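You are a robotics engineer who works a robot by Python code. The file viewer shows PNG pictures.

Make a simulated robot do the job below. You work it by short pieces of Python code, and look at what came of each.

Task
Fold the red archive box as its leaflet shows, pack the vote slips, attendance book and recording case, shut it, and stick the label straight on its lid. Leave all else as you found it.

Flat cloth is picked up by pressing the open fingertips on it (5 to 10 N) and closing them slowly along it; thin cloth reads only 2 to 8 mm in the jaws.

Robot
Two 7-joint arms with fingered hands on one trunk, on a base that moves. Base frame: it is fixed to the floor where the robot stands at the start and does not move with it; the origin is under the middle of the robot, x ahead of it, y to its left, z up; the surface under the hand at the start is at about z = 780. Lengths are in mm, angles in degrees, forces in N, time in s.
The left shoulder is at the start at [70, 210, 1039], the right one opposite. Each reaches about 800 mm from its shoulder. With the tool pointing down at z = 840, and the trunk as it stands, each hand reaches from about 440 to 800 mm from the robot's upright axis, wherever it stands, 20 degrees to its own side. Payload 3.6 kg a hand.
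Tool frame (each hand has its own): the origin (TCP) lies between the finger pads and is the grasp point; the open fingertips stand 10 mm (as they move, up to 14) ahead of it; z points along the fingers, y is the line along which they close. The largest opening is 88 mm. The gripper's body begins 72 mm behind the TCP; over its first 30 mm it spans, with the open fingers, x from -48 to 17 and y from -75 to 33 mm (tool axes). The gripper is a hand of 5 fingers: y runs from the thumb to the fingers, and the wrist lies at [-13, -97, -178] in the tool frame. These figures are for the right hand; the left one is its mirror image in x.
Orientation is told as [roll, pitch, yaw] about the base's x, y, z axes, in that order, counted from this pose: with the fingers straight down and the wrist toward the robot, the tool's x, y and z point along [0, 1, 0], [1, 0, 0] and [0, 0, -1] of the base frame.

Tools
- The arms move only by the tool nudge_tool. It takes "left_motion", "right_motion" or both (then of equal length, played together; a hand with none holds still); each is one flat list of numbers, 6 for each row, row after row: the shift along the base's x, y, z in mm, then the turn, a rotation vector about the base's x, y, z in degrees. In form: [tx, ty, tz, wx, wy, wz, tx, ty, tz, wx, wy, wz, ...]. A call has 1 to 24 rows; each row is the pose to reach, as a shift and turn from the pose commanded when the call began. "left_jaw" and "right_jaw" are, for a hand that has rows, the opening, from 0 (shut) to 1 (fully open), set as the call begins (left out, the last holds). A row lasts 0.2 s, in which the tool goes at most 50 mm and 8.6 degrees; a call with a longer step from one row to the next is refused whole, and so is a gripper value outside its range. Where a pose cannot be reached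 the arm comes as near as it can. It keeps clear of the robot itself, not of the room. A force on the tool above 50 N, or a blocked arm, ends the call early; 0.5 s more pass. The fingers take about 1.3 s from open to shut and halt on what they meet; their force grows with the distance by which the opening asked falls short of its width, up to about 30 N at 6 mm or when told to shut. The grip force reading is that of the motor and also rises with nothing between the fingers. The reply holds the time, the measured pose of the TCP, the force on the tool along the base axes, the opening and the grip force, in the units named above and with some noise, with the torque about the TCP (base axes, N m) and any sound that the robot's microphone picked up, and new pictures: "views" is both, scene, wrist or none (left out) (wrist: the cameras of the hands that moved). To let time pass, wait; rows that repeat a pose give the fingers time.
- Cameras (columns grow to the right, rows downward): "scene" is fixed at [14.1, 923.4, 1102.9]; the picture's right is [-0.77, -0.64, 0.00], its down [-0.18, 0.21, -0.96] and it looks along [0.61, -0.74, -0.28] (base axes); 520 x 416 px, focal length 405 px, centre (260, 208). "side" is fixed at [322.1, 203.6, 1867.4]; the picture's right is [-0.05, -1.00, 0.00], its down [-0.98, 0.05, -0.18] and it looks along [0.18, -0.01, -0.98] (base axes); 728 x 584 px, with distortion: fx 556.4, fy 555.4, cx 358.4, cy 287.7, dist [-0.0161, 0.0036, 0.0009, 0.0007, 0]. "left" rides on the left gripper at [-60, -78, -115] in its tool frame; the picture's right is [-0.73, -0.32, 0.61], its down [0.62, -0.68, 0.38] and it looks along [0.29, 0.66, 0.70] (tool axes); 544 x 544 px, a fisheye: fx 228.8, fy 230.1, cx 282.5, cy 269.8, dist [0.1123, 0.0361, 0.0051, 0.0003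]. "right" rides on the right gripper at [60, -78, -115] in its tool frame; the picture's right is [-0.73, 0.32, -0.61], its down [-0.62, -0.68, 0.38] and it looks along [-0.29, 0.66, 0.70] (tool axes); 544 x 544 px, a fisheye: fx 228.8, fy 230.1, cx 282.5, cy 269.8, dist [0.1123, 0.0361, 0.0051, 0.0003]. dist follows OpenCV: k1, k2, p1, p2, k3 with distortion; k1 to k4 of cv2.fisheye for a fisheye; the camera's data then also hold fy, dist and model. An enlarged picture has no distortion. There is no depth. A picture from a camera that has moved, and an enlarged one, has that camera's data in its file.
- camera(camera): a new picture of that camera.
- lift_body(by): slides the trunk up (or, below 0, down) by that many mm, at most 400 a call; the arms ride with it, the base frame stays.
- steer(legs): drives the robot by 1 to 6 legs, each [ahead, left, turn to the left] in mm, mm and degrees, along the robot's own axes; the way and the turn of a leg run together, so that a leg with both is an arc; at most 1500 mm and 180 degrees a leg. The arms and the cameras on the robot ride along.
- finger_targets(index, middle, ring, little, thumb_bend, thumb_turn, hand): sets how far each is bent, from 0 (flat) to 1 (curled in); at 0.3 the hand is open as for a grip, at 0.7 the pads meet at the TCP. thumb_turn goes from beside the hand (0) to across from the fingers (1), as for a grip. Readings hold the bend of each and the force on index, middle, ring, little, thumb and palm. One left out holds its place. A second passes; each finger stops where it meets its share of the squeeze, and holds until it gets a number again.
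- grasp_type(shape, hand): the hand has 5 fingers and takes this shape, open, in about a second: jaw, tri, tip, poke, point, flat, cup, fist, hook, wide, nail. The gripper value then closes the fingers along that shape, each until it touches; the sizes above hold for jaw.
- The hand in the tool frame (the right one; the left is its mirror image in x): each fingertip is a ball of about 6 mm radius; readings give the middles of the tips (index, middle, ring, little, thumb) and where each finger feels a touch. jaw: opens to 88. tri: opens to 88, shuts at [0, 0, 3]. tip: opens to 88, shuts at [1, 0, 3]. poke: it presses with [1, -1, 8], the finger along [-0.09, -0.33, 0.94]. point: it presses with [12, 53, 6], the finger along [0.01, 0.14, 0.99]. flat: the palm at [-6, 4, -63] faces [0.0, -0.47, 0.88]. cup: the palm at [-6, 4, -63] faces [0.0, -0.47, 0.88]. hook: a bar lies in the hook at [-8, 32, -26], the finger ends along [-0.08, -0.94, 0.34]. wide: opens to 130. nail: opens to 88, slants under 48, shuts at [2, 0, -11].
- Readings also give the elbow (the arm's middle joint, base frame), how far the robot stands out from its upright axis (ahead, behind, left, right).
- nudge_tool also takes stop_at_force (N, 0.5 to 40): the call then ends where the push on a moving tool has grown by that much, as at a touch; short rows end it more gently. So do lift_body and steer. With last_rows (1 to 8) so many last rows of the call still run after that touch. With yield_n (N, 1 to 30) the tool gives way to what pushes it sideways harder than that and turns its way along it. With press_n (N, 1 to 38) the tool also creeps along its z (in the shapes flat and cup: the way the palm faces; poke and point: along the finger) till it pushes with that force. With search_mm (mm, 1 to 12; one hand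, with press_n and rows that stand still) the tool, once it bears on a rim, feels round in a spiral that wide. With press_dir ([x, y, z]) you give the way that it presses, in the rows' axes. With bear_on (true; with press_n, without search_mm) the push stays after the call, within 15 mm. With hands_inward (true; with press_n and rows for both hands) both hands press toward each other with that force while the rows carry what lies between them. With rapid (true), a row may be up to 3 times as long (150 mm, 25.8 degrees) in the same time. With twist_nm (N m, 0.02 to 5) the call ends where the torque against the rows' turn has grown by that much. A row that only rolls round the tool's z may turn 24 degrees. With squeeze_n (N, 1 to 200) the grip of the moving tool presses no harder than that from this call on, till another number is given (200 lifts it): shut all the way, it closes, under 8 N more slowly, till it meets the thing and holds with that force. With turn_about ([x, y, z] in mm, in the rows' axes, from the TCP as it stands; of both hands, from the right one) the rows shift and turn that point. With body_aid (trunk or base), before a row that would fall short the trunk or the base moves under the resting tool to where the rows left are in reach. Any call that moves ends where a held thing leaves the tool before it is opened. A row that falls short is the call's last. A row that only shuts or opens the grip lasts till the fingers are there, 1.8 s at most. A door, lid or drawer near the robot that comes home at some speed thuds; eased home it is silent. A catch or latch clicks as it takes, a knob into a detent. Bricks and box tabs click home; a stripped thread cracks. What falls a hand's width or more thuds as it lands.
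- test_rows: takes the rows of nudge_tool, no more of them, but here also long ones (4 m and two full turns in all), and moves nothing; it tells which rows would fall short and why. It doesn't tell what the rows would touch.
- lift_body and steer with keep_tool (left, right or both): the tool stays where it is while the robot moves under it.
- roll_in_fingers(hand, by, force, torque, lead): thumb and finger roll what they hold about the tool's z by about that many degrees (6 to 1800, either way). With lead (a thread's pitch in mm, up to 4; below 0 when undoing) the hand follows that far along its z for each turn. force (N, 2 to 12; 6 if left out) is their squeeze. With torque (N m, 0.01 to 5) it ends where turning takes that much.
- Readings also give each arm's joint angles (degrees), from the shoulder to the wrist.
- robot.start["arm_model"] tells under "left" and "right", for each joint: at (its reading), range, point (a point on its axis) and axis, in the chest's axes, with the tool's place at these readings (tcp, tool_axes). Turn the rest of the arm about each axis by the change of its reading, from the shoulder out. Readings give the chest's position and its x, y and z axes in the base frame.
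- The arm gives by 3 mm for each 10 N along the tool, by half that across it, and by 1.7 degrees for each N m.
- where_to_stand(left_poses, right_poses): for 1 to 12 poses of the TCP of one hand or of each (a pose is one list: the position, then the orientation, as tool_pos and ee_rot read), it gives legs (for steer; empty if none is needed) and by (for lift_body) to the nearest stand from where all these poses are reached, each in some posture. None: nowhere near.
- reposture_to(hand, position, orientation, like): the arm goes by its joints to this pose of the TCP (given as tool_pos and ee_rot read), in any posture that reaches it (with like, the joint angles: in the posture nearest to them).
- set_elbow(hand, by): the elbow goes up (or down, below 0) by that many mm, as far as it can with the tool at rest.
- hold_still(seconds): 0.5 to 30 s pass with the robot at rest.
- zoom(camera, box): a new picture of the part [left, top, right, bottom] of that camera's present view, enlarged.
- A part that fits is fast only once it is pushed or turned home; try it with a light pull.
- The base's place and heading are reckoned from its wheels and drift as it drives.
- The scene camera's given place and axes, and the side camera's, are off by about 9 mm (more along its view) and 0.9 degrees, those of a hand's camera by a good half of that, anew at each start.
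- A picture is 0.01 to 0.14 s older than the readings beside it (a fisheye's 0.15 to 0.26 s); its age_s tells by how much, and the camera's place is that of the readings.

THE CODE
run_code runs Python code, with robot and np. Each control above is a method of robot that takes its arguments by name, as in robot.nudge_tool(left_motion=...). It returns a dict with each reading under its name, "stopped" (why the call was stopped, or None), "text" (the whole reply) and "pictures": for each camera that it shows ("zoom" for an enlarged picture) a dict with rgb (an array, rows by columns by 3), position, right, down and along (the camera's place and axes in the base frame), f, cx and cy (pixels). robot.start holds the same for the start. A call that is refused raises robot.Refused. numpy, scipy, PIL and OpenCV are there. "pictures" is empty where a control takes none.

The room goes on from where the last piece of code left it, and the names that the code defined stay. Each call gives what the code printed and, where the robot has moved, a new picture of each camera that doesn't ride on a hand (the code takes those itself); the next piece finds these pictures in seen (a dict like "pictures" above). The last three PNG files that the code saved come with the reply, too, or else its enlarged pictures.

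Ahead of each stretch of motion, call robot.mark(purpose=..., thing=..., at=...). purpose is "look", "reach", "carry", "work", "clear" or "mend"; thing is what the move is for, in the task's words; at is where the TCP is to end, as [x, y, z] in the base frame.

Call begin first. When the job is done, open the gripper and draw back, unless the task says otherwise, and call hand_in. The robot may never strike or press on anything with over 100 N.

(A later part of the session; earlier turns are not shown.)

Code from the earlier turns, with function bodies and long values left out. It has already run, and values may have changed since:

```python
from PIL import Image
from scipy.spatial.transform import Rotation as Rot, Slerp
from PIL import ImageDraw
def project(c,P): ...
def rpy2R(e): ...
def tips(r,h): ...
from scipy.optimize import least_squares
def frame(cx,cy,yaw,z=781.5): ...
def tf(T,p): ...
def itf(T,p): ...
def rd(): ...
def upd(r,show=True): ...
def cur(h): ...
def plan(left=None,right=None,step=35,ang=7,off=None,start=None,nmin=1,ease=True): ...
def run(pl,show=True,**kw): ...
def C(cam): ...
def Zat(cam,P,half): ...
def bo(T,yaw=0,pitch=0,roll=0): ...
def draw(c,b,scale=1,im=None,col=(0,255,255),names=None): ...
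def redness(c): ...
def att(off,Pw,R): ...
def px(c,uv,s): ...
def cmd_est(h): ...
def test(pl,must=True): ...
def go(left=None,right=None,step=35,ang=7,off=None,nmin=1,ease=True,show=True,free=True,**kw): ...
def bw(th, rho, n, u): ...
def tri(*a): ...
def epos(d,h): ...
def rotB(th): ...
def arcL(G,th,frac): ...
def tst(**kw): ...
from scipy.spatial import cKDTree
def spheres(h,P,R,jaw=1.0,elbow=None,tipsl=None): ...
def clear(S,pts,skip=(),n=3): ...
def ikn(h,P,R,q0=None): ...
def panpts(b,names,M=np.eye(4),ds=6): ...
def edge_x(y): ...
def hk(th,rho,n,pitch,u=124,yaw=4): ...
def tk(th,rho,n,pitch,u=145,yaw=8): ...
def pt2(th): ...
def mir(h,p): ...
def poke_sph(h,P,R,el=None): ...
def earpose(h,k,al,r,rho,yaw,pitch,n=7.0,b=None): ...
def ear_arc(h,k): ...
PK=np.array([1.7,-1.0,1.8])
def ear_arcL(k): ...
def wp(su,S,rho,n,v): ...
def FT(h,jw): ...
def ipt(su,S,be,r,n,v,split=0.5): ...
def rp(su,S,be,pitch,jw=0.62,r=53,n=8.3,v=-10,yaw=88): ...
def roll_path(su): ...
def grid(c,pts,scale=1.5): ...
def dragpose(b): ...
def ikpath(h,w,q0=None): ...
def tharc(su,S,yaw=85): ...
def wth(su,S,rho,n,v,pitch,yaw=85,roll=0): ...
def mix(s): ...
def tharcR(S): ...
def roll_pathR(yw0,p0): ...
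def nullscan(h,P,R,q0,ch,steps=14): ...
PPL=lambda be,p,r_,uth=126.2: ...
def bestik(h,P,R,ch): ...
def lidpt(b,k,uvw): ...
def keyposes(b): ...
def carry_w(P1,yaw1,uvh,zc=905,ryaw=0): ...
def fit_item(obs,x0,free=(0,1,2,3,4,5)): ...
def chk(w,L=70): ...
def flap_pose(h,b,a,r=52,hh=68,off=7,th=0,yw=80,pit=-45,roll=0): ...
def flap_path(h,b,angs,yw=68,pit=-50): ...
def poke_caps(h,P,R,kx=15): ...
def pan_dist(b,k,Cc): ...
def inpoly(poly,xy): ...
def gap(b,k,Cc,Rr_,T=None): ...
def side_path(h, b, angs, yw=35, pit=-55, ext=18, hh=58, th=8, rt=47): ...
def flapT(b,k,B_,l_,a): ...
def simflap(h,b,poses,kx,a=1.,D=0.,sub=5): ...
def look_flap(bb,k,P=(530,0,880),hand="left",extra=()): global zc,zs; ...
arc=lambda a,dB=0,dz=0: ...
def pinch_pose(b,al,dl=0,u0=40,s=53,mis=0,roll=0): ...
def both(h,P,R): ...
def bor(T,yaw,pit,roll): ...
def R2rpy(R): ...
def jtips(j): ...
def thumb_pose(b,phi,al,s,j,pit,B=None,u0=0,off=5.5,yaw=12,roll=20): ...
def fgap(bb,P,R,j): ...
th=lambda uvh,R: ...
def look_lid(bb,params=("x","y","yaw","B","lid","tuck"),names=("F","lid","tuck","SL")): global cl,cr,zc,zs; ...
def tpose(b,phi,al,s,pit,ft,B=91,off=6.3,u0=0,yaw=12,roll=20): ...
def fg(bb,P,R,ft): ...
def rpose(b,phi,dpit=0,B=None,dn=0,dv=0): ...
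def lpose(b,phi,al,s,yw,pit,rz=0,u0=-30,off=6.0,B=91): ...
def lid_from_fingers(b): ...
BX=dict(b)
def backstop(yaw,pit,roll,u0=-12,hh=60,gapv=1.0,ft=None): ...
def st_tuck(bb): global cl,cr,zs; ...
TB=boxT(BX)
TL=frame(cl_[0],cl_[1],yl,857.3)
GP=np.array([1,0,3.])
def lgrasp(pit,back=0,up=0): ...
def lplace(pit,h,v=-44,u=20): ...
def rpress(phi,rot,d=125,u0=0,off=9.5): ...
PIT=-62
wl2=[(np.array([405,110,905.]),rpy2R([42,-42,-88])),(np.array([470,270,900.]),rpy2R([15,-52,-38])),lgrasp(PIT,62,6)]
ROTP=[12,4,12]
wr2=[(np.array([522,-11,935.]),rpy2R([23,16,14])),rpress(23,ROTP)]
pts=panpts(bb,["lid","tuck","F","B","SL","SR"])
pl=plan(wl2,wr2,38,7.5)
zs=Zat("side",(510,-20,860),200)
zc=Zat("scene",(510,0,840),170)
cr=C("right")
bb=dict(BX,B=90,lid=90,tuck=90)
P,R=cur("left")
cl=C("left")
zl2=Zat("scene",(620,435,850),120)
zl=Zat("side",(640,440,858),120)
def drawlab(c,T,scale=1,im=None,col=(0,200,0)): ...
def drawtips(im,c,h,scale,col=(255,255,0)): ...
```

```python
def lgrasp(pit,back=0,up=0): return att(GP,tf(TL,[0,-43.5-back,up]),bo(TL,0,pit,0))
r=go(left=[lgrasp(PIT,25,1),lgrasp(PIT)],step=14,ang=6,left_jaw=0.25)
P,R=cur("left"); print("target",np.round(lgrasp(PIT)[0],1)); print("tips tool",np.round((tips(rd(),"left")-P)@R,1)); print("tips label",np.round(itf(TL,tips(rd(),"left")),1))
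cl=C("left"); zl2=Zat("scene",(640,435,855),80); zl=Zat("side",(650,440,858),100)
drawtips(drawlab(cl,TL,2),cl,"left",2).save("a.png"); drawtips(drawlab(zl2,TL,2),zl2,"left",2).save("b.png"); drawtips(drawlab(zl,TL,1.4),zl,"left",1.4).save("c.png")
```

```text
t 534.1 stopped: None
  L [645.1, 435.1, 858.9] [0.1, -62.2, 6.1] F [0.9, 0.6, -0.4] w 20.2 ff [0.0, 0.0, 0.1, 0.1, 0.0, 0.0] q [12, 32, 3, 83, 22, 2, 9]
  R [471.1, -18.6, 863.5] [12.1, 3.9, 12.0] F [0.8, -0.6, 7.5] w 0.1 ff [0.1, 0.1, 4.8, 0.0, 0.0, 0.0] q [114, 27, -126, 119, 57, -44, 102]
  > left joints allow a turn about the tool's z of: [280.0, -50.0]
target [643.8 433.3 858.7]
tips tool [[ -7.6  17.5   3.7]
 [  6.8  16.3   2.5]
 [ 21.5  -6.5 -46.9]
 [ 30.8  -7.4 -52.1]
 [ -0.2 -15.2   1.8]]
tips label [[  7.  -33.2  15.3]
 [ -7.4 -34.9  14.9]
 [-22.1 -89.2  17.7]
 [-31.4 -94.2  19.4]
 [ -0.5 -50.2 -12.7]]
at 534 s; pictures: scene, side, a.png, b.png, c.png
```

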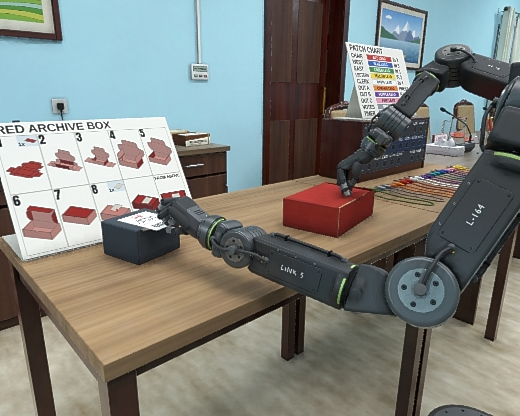

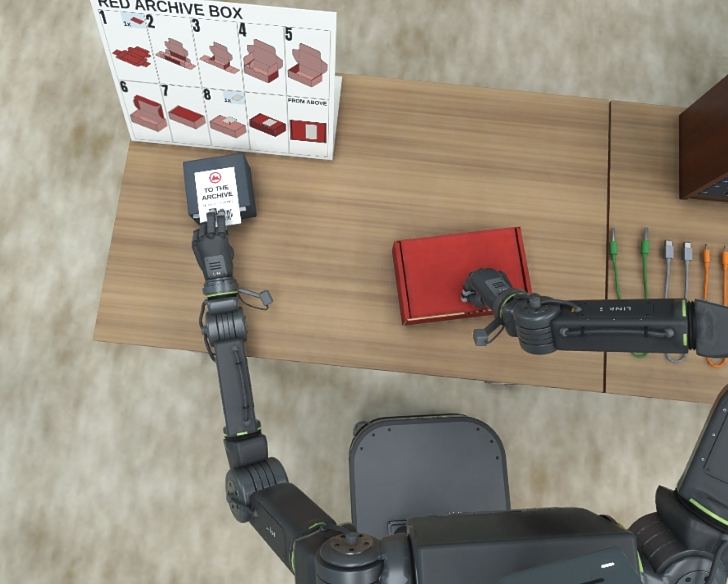

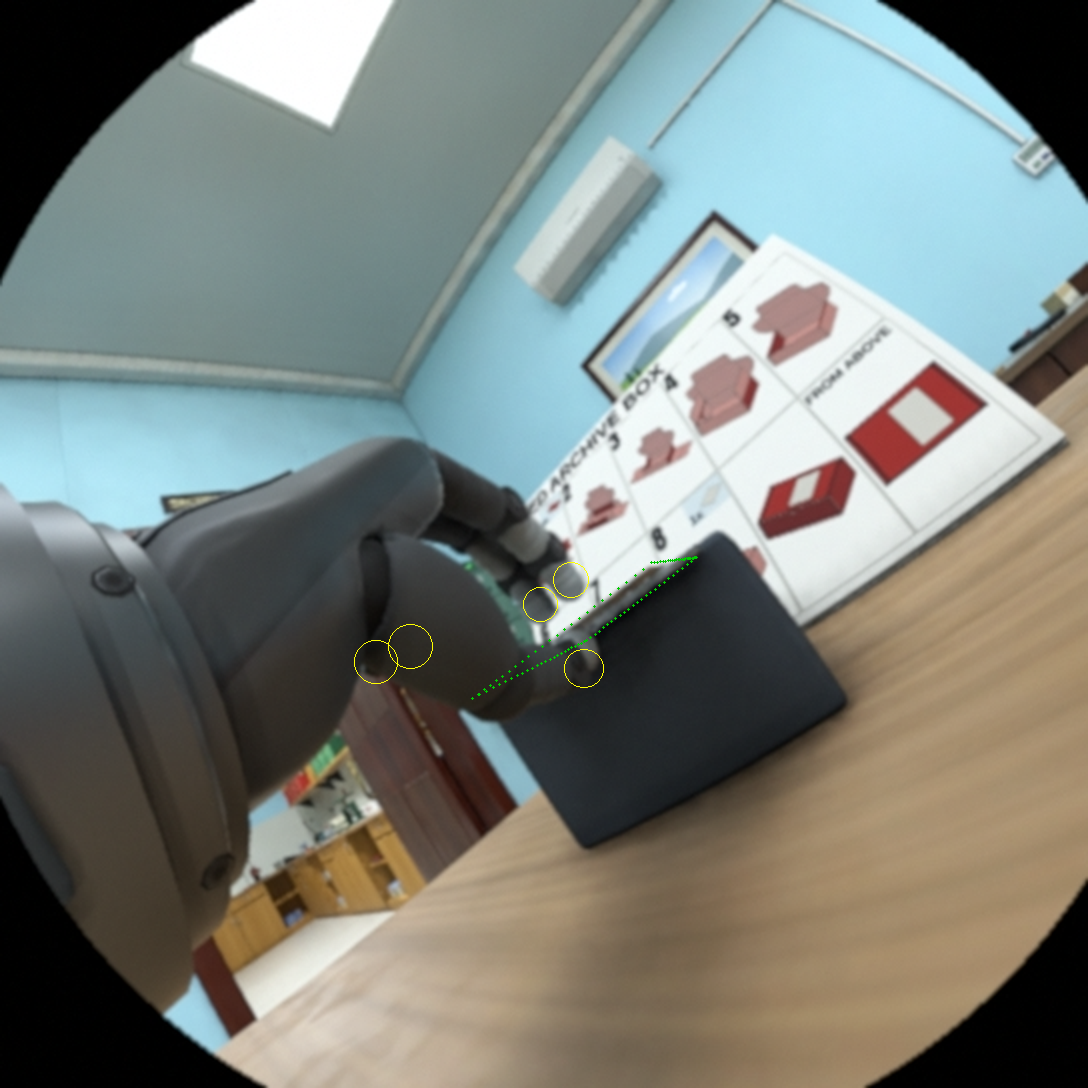

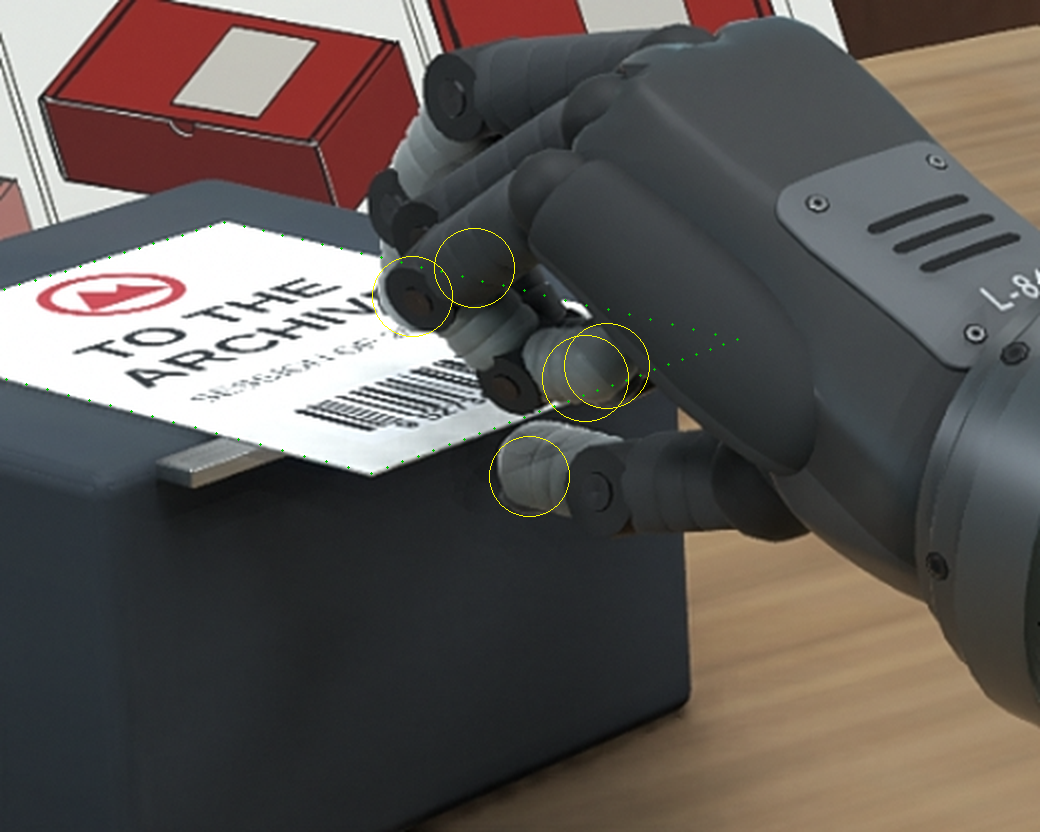

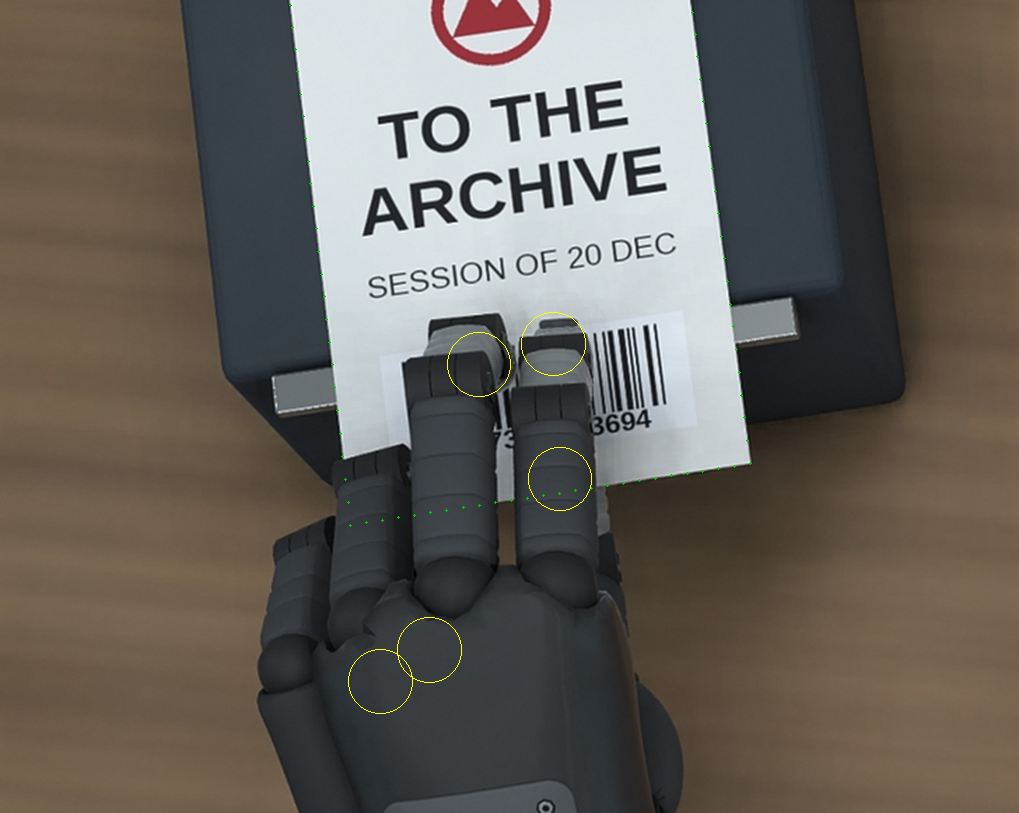

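```python
r=upd(robot.nudge_tool(left_motion=[0,0,0,0,0,0]*4,left_jaw=0.0,squeeze_n=15))
P,R=cur("left"); print("tips tool",np.round((tips(rd(),"left")-P)@R,1)); print("tips label",np.round(itf(TL,tips(rd(),"left")),1))
print([l for l in r["text"].split("\n") if l.startswith("left_")])
cl=C("left"); zl2=Zat("scene",(670,435,855),90); zl=Zat("side",(680,440,858),100)
drawtips(drawlab(cl,TL,2),cl,"left",2).save("a.png"); drawtips(drawlab(zl2,TL,2),zl2,"left",2).save("b.png"); drawtips(drawlab(zl,TL,1.4),zl,"left",1.4).save("c.png")
```

```text
t 536.2 stopped: None
  L [643.8, 434.0, 859.8] [0.4, -62.6, 5.8] F [0.2, 0.0, 2.2] w 1.5 ff [6.7, 9.9, 0.0, 0.0, 14.5, 0.0] q [12, 33, 3, 83, 22, 2, 9]
  R [471.0, -18.7, 863.5] [12.1, 3.9, 12.0] F [1.1, 1.6, 7.6] w 0.1 ff [0.0, 0.0, 4.5, 0.0, 0.0, 0.0] q [114, 27, -126, 119, 57, -44, 102]
  > left joints allow a turn about the tool's z of: [280.0, -50.0]
tips tool [[ -6.2   4.3   3.3]
 [  9.7   5.1   3.1]
 [ 21.2  -5.2 -51. ]
 [ 29.4  -6.9 -56.9]
 [  0.8  -6.    2.3]]
tips label [[  6.5 -41.2   4.8]
 [ -9.4 -41.    5.6]
 [-20.9 -93.7  21.4]
 [-29.1 -99.7  22.7]
 [ -0.5 -46.8  -3.9]]
['left_tool_pos: [643.8, 434.0, 859.8]', 'left_ee_rot: [0.4, -62.6, 5.8]', 'left_ft_force: [0.2, 0.0, 2.2]', 'left_mean force: [0.01, -0.06, 0.61]', 'left_torque: [0.1, -0.19, -0.05]', 'left_gripper_width: 1.5', 'left_finger_force: 15.3', 'left_shape: tri', 'left_bend: [0.71, 0.7, 0.99, 1.0, 0.69, 1.0]', 'left_finger forces: [6.7, 9.9, 0.0, 0.0, 14.5, 0.0]', 'left_fingertips: [[-6.2, 4.3, 3.3], [9.7, 5.1, 3.1], [21.2, -5.2, -51.0], [29.4, -6.9, -56.9], [0.8, -6.0, 2.3]]', 'left_touch: [[-6.3, 0.0, 3.5], [13.0, 2.5, 9.3], -, -, [0.8, -5.1, -5.0]]', 'left_joint angles: [11.9, 32.6, 2.9, 82.8, 22.2, 2.4, 9.0]', 'left_elbow: [152.0, 375.7, 843.7]']
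at 536 s; pictures: scene, side, a.png, b.png, c.png
```

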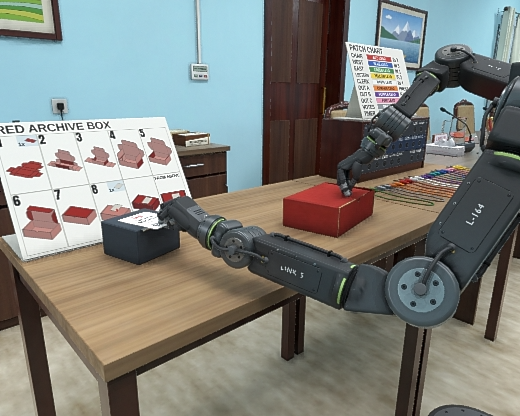

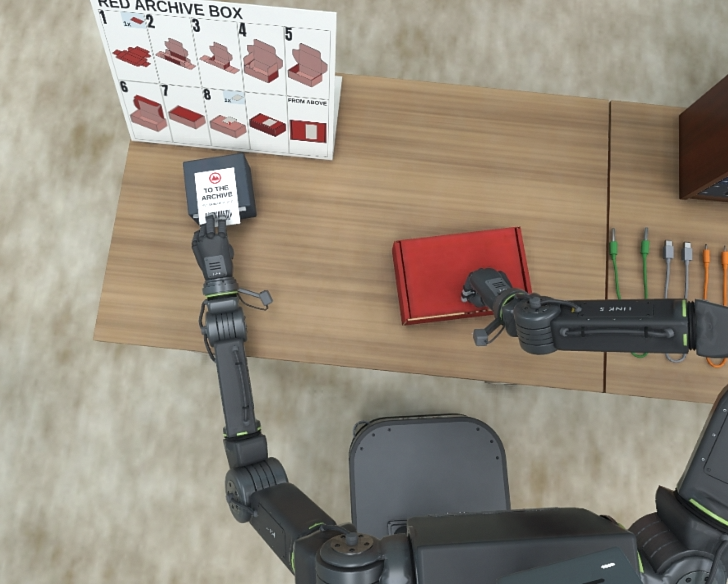

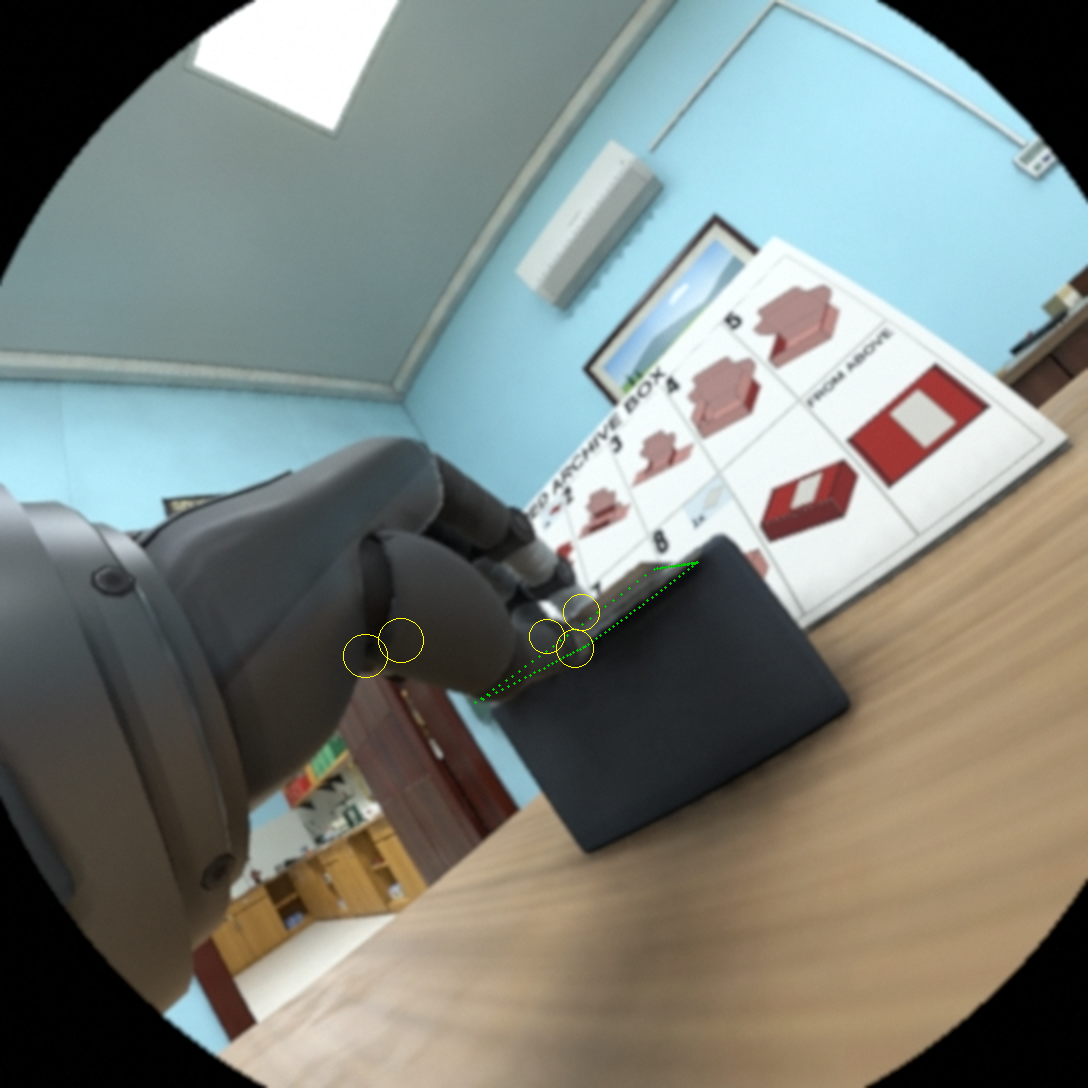

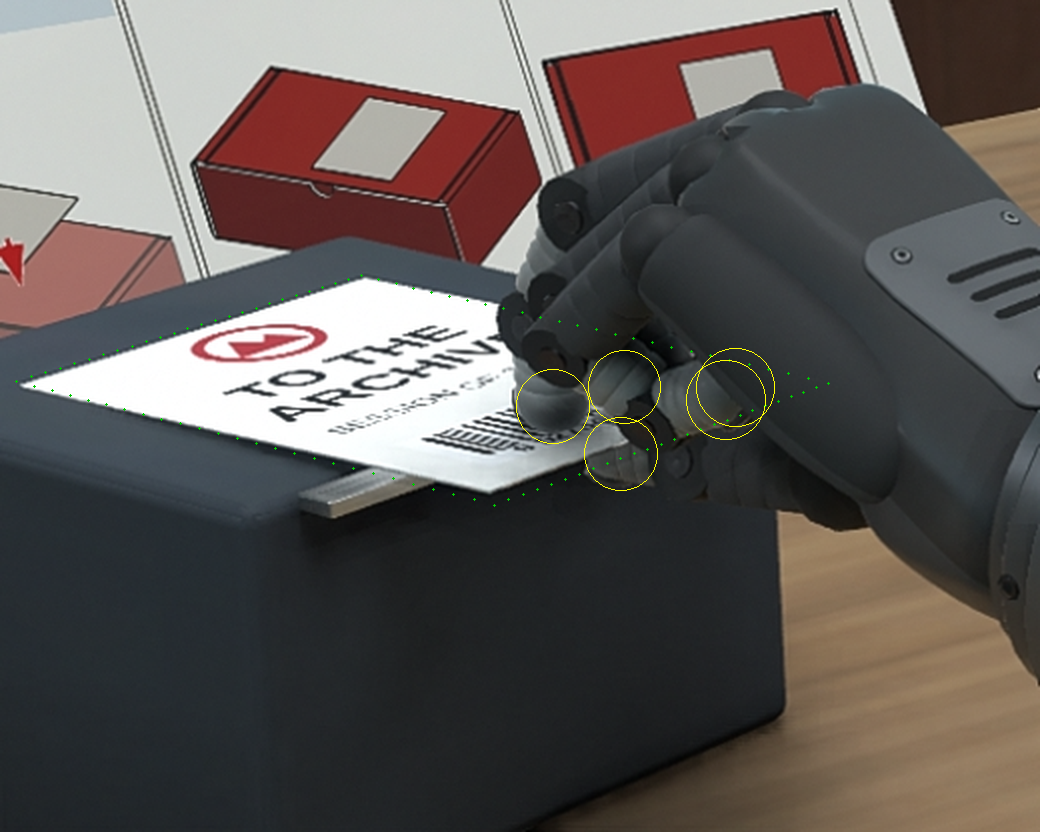

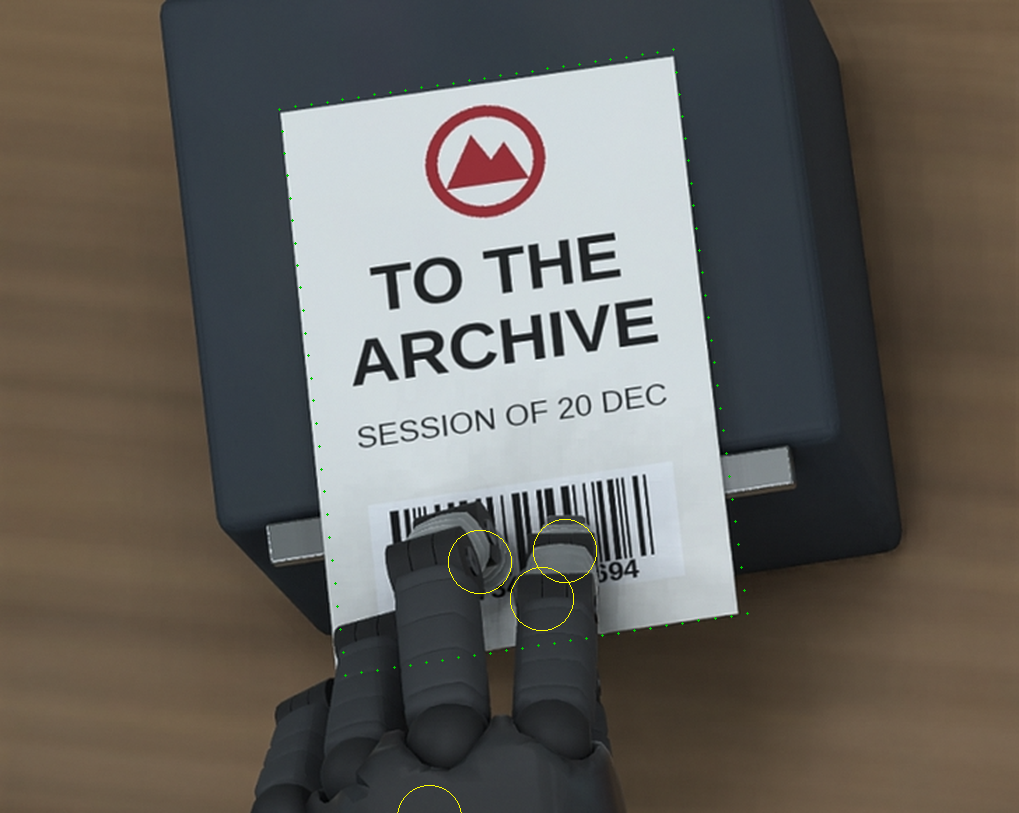

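```python
P,R=cur("left"); vl=TL[:3,1]
W=[(P+vl*1.5+[0,0,20],R),(P+vl*6+[0,0,45],R),(P+vl*2+[0,0,78],R)]
robot.mark(purpose="carry",thing="label",at=[float(x) for x in np.round(lplace(PIT,60)[0],1)])
r=go(left=W,step=11,ang=6)
P,R=cur("left"); print("tips tool",np.round((tips(rd(),"left")-P)@R,1))
cl=C("left"); zl2=Zat("scene",(675,435,910),90); zl=Zat("side",(680,440,910),100)
drawtips(Image.fromarray(cl["rgb"]).resize((1088,1088),Image.LANCZOS),cl,"left",2).save("a.png"); Image.fromarray(zl2["rgb"]).resize((1040,832),Image.LANCZOS).save("b.png"); Image.fromarray(zl["rgb"]).resize((int(zl["rgb"].shape[1]*1.5),int(zl["rgb"].shape[0]*1.5)),Image.LANCZOS).save("c.png")
```

```text
t 538.5 stopped: None
  L [647.1, 433.7, 936.4] [-0.5, -61.9, 6.4] F [0.7, -0.2, 0.8] w 0.2 ff [6.3, 5.9, 0.0, 0.1, 12.2, 0.0] q [15, 35, 6, 92, 23, -12, 10]
  R [471.1, -18.6, 863.5] [12.1, 3.9, 12.0] F [1.2, 0.9, 6.9] w 0.1 ff [0.0, 0.0, 4.3, 0.0, 0.0, 0.0] q [114, 27, -126, 119, 57, -44, 102]
  > left joints allow a turn about the tool's z of: [280.0, -50.0]
tips tool [[ -6.1   2.3   3.5]
 [  5.9   3.1   3.1]
 [ 21.2  -3.8 -55.3]
 [ 30.9  -4.9 -59.6]
 [  1.1  -5.1   0.7]]
at 539 s; pictures: scene, side, a.png, b.png, c.png
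```

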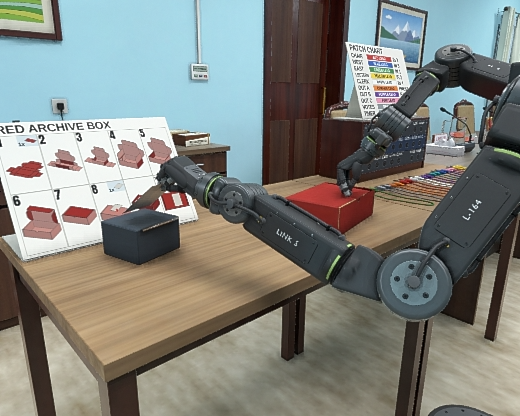

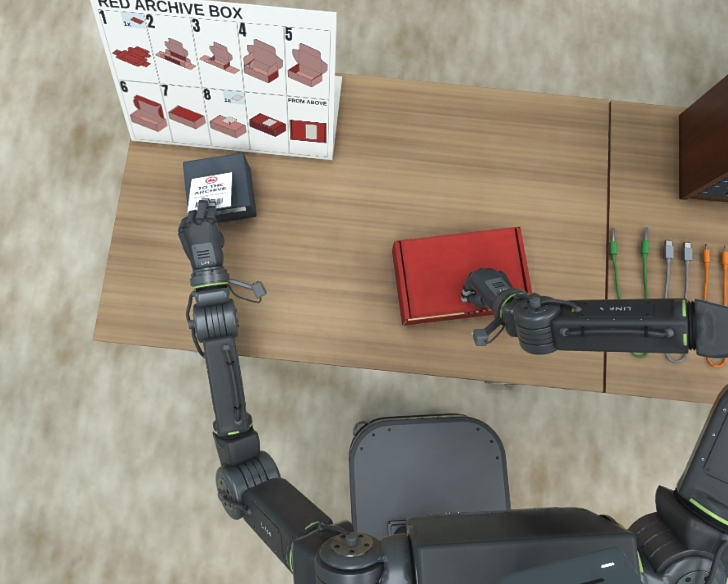

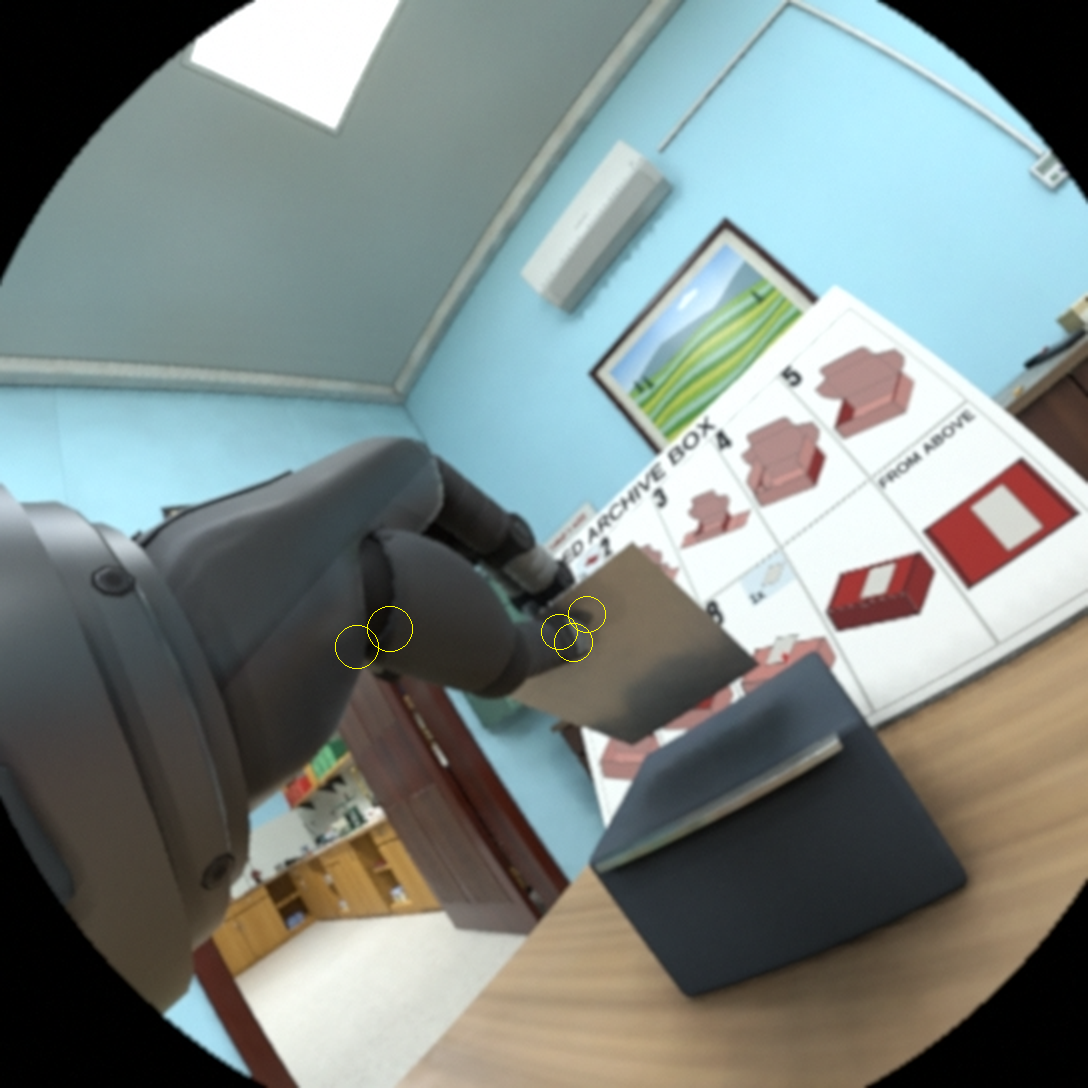

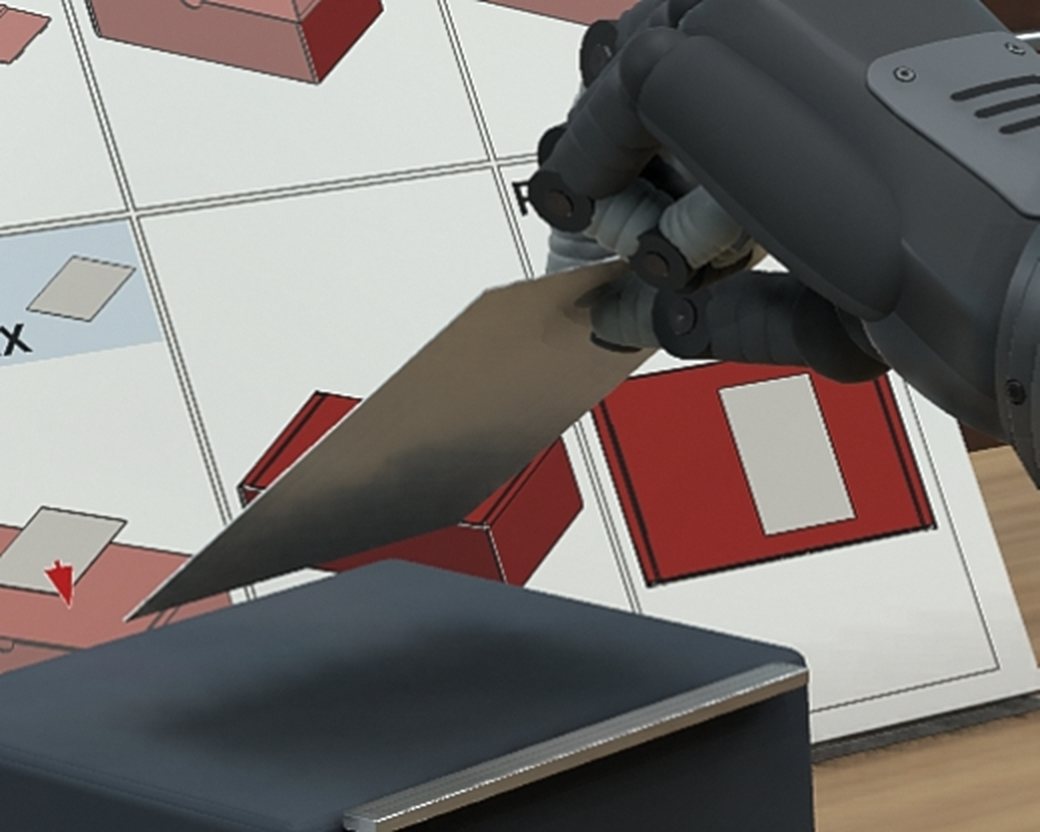

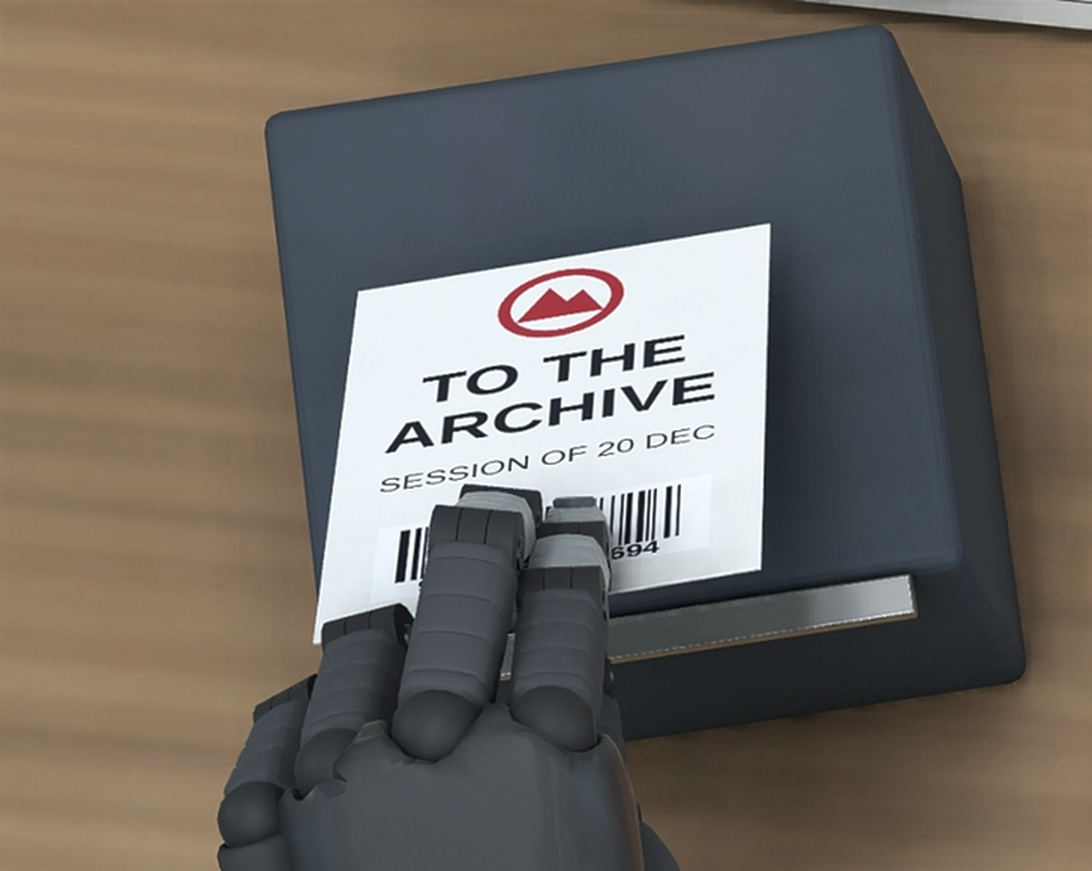

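```python
CN={"BL":(-38.1,57.15,0),"BR":(38.1,57.15,0),"FR":(38.1,-57.15,0),"FL":(-38.1,-57.15,0)}
def labT(x):
    T=frame(x[0],x[1],x[3],x[2]); T[:3,:3]=T[:3,:3]@Rot.from_euler("x",-x[4],degrees=True).as_matrix()@Rot.from_euler("y",x[5],degrees=True).as_matrix(); return T
def fit_lab(obs,x0,free=(0,1,2,3,4,5)):
    x0=np.array(x0,float)
    def res(z):
        x=x0.copy(); x[list(free)]=z; T=labT(x); out=[]
        for c,s,k,uv in obs:
            W=tf(T,np.array(CN[k],float)); out+=list((project(c,W)-((np.array(uv)+0.5)/s-0.5))*np.linalg.norm(W-c["position"])/c["f"])
        return np.array(out)
    s=least_squares(res,x0[list(free)]); x=x0.copy(); x[list(free)]=s.x; print("label x,y,z,yaw,tilt,roll",np.round(x,1),"res",np.round(s.fun,1)); return x
xl=fit_lab([(zl,1.5,"BL",(358,291)),(zl,1.5,"BR",(770,223)),(zl,1.5,"FR",(761,570)),(zl,1.5,"FL",(313,644)),(zl2,2,"BL",(124,621)),(zl2,2,"FL",(484,291))],[680,437,910,6,35,0])
Tl=labT(xl); print("tips in label",np.round(itf(Tl,tips(rd(),"left"))[[0,1,4]],1))
print("left cam check",[np.round((project(cl,tf(Tl,np.array(CN[k],float)))+0.5)*2-0.5) for k in ("FR","BR","BL")])
P,R=cur("left"); TT=np.eye(4); TT[:3,:3]=R; TT[:3,3]=P; HL=np.linalg.inv(TT)@Tl; print(np.round(HL,2))
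print("corners z",{k:round(tf(Tl,np.array(v,float))[2],1) for k,v in CN.items()})
for pit in (-62,-70,-80,-90):
    w=[(P+[-20,-30,15],R),lplace(pit,75),lplace(pit,20)]
    S=spheres("left",*w[-1],0.0); print(pit,tst(left=w),[(n,np.round(p).tolist(),round(p[2]-r-780),round(edge_x(p[1])-p[0]-r)) for n,p,r in S if n in("cam","wrist","flange","cable")])
```

```text
label x,y,z,yaw,tilt,roll [682.3 439.6 909.7   7.5  37.    0.5] res [ 0.2  0.   0.2  0.  -0.1 -0.1 -0.1  0.1 -0.4  0.   0.3 -0.1]
tips in label [[  7.4 -41.6   2.7]
 [ -4.6 -41.8   3.5]
 [  0.2 -43.   -5. ]]
left cam check [array([637., 541.]), array([764., 664.]), array([636., 745.])]
[[-1.   0.   0.   2.4]
 [ 0.  -0.1  1.  -6.8]
 [ 0.   1.   0.1 44. ]
 [ 0.   0.   0.   1. ]]
corners z {'BL': np.float64(875.6), 'BR': np.float64(875.0), 'FR': np.float64(943.7), 'FL': np.float64(944.3)}
-62 left hand would fall short: row 16 (row 16: the arm would meet the robot's body; short by 17.0 mm and 0.0 degrees; another posture of the arm reaches the last pose; with body_aid the robot looks for a place from which the rows are in reach) [('cam', [322.0, -116.0, 856.0], 56, -23), ('cable', [296.0, -97.0, 864.0], 74, 16), ('wrist', [272.0, -40.0, 874.0], 46, 10), ('flange', [334.0, -36.0, 889.0], 71, -41)]
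-70 left hand would fall short: row 16 (row 16: the arm would meet the other arm; short by 7.0 mm and 0.0 degrees; another posture of the arm reaches the last pose; with body_aid the robot looks for a place from which the rows are in reach) [('cam', [326.0, -116.0, 834.0], 34, -27), ('cable', [300.0, -96.0, 838.0], 48, 12), ('wrist', [274.0, -40.0, 846.0], 18, 8), ('flange', [334.0, -36.0, 869.0], 51, -41)]
-80 every row is in reach [('cam', [336.0, -115.0, 807.0], 7, -36), ('cable', [309.0, -96.0, 807.0], 17, 3), ('wrist', [282.0, -39.0, 811.0], -17, 0), ('flange', [337.0, -36.0, 844.0], 26, -44)]
-90 every row is in reach [('cam', [349.0, -114.0, 783.0], -17, -50), ('cable', [323.0, -95.0, 778.0], -12, -11), ('wrist', [296.0, -38.0, 778.0], -50, -14), ('flange', [344.0, -35.0, 820.0], 2, -51)]
at 539 s; pictures: scene, side
```

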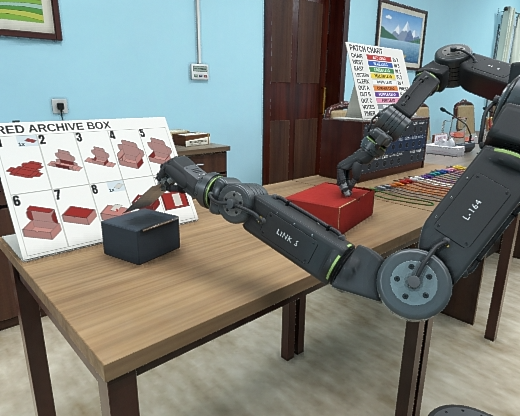

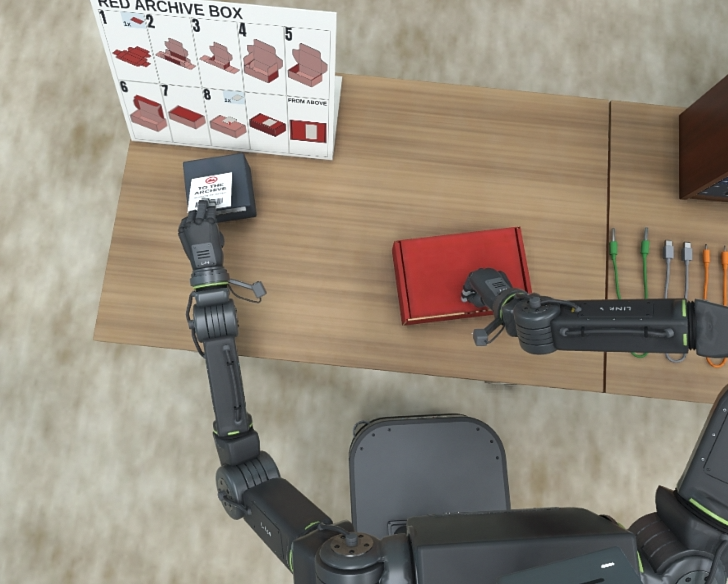

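```python
def hand_for(Tlab,HL_=None):
    T=Tlab@np.linalg.inv(HL if HL_ is None else HL_); return (T[:3,3].copy(),T[:3,:3].copy())
def lab_at(tilt,hfar,u=20,vfar=57.15,Tb=None):
    Tb=TB if Tb is None else Tb
    T=np.eye(4); T[:3,:3]=Tb[:3,:3]@Rot.from_euler("x",-tilt,degrees=True).as_matrix(); T[:3,3]=tf(Tb,[u,vfar,hfar])-T[:3,:3]@[0,57.15,0]; return T
hov=hand_for(lab_at(29,74.2+12)); print("hover",np.round(hov[0],1),np.round(R2rpy(hov[1]),1))
Pr,Rr_=cmd_est("right"); FTc=(tips(rd(),"right")-cur("right")[0])@cur("right")[1]; print(np.round(FTc,1))
RP=bor(TB,4,18,0); RP=rpy2R([9,18,6]); 
def rpin(u,v,h,R=None):
    R=RP if R is None else R; return att((FTc[1]+FTc[2])/2,tf(TB,[u,v,h+6]),R)
wait=rpin(24,74,112)
print("tips at pin",np.round(itf(TB,rpin(20,49,76)[0]+FTc@RP.T),1))
P,R=cur("left")
wl3=[(P+[-22,-40,14],R),(np.array([540,170,940.]),Slerp([0,1],Rot.from_matrix([R,hov[1]]))(0.6).as_matrix()),(hov[0]+[6,60,10],hov[1]),hov]
wr3=[(Pr+[2,0,20],Rr_),(tf(TB,[18,10,118]),rpy2R([10,12,9])),wait]
print(tst(left=wl3,right=wr3))
low=att(GP,tf(TB,[20,-42,95]),hov[1])
print(tst(left=wl3+[low],right=wr3+[wait]))
pl=plan(wl3,wr3,34,7)
bb=dict(BX,B=90,lid=88,tuck=90); pts=panpts(bb,["lid","F","B","SL","SR","pL","pR"])
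def labpts(P,R):
    T=np.eye(4); T[:3,:3]=R; T[:3,3]=P; return tf(T@HL,np.array([(a,b_,0) for a in np.linspace(-38,38,9) for b_ in np.linspace(-57,57,13)]))
def ss(A,B): return min((np.linalg.norm(p-q)-r-s,n,m) for n,p,r in A for m,q,s in B)
for (P,R),(P2,R2) in zip(pl["left"],pl["right"]):
    SL_=spheres("left",P,R,0); SR_=spheres("right",P2,R2,0); lp=labpts(P,R); o=ss(SL_,SR_)
    print(np.round(P),"labmin z",round(lp[:,2].min()),"lab-box",round(cKDTree(pts).query(lp)[0].min()),"lab-R",clear(SR_,lp,n=1),"L-R",round(o[0]),o[1:],"R-box",clear(SR_,pts,n=1))
o=ss(spheres("left",*low,0),spheres("right",*rpin(20,49,76),0)); print("low",o)
```

```text
hover [490.  -38.9 915.5] [ -1.4 -69.9   3.7]
[[  4.9   0.1   3. ]
 [-10.    1.5   2.3]
 [-22.7   1.3  -0.7]
 [-34.2   3.4 -10.2]
 [ -0.9   5.6  -0.6]]
tips at pin [[-1.3 47.3 83.5]
 [13.5 48.7 81.5]
 [26.5 49.3 82.5]
 [39.2 54.1 89.1]
 [ 4.8 53.6 84.3]]
every row is in reach
every row is in reach
[647. 434. 936.] labmin z 875 lab-box 307 lab-R [('f0', 429)] L-R 339 ('cam', 'f0') R-box [('tip2', -5)]
[639. 420. 943.] labmin z 881 lab-box 295 lab-R [('f0', 414)] L-R 325 ('cam', 'f0') R-box [('tip2', 0)]
[624. 391. 950.] labmin z 889 lab-box 269 lab-R [('f0', 382)] L-R 295 ('cam', 'cam') R-box [('tip2', 10)]
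[610. 361. 950.] labmin z 890 lab-box 238 lab-R [('f0', 347)] L-R 265 ('cam', 'cam') R-box [('tip1', 17)]
[597. 330. 949.] labmin z 890 lab-box 207 lab-R [('f0', 313)] L-R 236 ('cam', 'cam') R-box [('tip1', 22)]
[585. 298. 948.] labmin z 890 lab-box 176 lab-R [('f0', 280)] L-R 210 ('cam', 'cam') R-box [('tip1', 24)]
[573. 267. 946.] labmin z 889 lab-box 145 lab-R [('f0', 248)] L-R 188 ('cam', 'cam') R-box [('tip1', 27)]
[562. 235. 944.] labmin z 888 lab-box 115 lab-R [('f0', 217)] L-R 169 ('cam', 'cam') R-box [('tip1', 28)]
[551. 203. 942.] labmin z 887 lab-box 85 lab-R [('f0', 186)] L-R 156 ('cam', 'cam') R-box [('tip1', 30)]
[540. 171. 940.] labmin z 886 lab-box 58 lab-R [('f0', 156)] L-R 150 ('f0', 'cam') R-box [('tip1', 31)]
[530. 140. 938.] labmin z 885 lab-box 40 lab-R [('f0', 125)] L-R 123 ('f0', 'cam') R-box [('tip1', 32)]
[519. 108. 935.] labmin z 883 lab-box 32 lab-R [('f0', 93)] L-R 100 ('f0', 'cam') R-box [('tip1', 33)]
[508.  76. 932.] labmin z 881 lab-box 25 lab-R [('tip0', 61)] L-R 83 ('f0', 'cam') R-box [('tip1', 34)]
[500.  44. 928.] labmin z 878 lab-box 24 lab-R [('tip0', 28)] L-R 73 ('tip0', 'th') R-box [('tip1', 35)]
[495.  11. 924.] labmin z 875 lab-box 22 lab-R [('thtip', 10)] L-R 60 ('tip0', 'th') R-box [('tip1', 36)]
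[491. -22. 919.] labmin z 869 lab-box 16 lab-R [('thtip', 22)] L-R 65 ('tip0', 'th') R-box [('tip1', 36)]
[490. -39. 915.] labmin z 866 lab-box 13 lab-R [('thtip', 28)] L-R 72 ('tip1', 'th') R-box [('tip1', 36)]
low (np.float64(61.05598288139041), 'tip1', 'th')
at 539 s; pictures: scene, side
```

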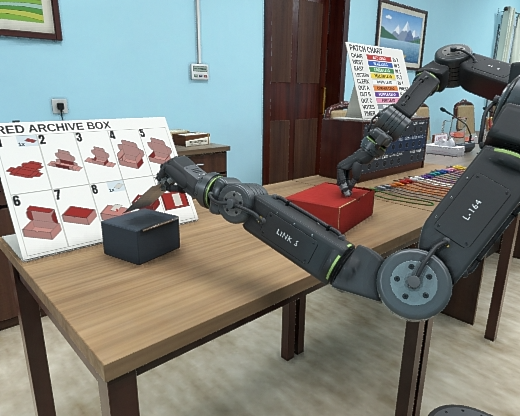

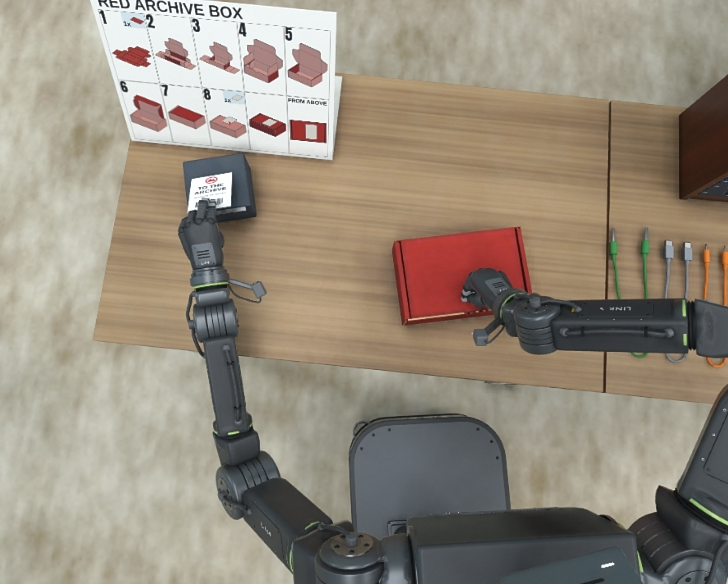

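```python
wait=rpin(42,92,112,rpy2R([18,24,8]))
P,R=cur("left"); Pr,Rr_=cmd_est("right")
wl3=[(P+[-22,-40,14],R),(np.array([540,170,940.]),Slerp([0,1],Rot.from_matrix([R,hov[1]]))(0.6).as_matrix()),(hov[0]+[6,60,10],hov[1]),hov]
wr3=[(Pr+[2,0,20],Rr_),(tf(TB,[22,15,118]),rpy2R([14,14,10])),wait]
st={h:cmd_est(h) for h in ("left","right")}
pL=plan(wl3,None,34,7,None,st)["left"]; pR=plan(None,wr3,17,4,None,st)["right"]; print(len(pL),len(pR))
pR=pR+[pR[-1]]*(len(pL)-len(pR)); pl={"left":pL,"right":pR}
print("min lab-R",min(clear(spheres("right",*b_,0),labpts(*a),n=1)[0][1] for a,b_ in zip(pL,pR)))
test(pl)
robot.mark(purpose="carry",thing="label",at=[float(x) for x in np.round(hov[0],1)])
r=run(pl)
P,R=cur("left"); TT=np.eye(4); TT[:3,:3]=R; TT[:3,3]=P; Tl=TT@HL
zs=Zat("side",(525,-20,860),160); zc=Zat("scene",(515,-10,860),150); cr=C("right")
bb=dict(BX,B=90,lid=90,tuck=90)
drawlab(zs,Tl,1.5,draw(zs,bb,1.5,names=["lid"])).save("a.png"); drawlab(zc,Tl,2.2,draw(zc,bb,2.2,names=["lid"])).save("b.png"); drawlab(cr,Tl,2).save("c.png")
```

```text
17 12
min lab-R 32
t 544.4 stopped: None
  L [488.5, -37.5, 916.8] [-1.5, -69.9, 4.2] F [-0.1, -0.3, 0.3] w 0.3 ff [7.5, 5.1, 0.0, 0.1, 12.2, 0.0] q [17, 7, -62, 112, -79, -67, 72]
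  R [613.7, -34.6, 900.2] [18.2, 24.3, 8.1] F [0.4, -0.8, 0.1] w 0.1 ff [0.0, 0.0, 0.0, 0.0, 0.0, 0.1] q [101, 17, -112, 63, 113, -59, 41]
  > left joints allow a turn about the tool's z of: [220.0, -30.0]
  > right joints allow a turn about the tool's z of: [50.0, -60.0]
at 544 s; pictures: scene, side, a.png, b.png, c.png
```

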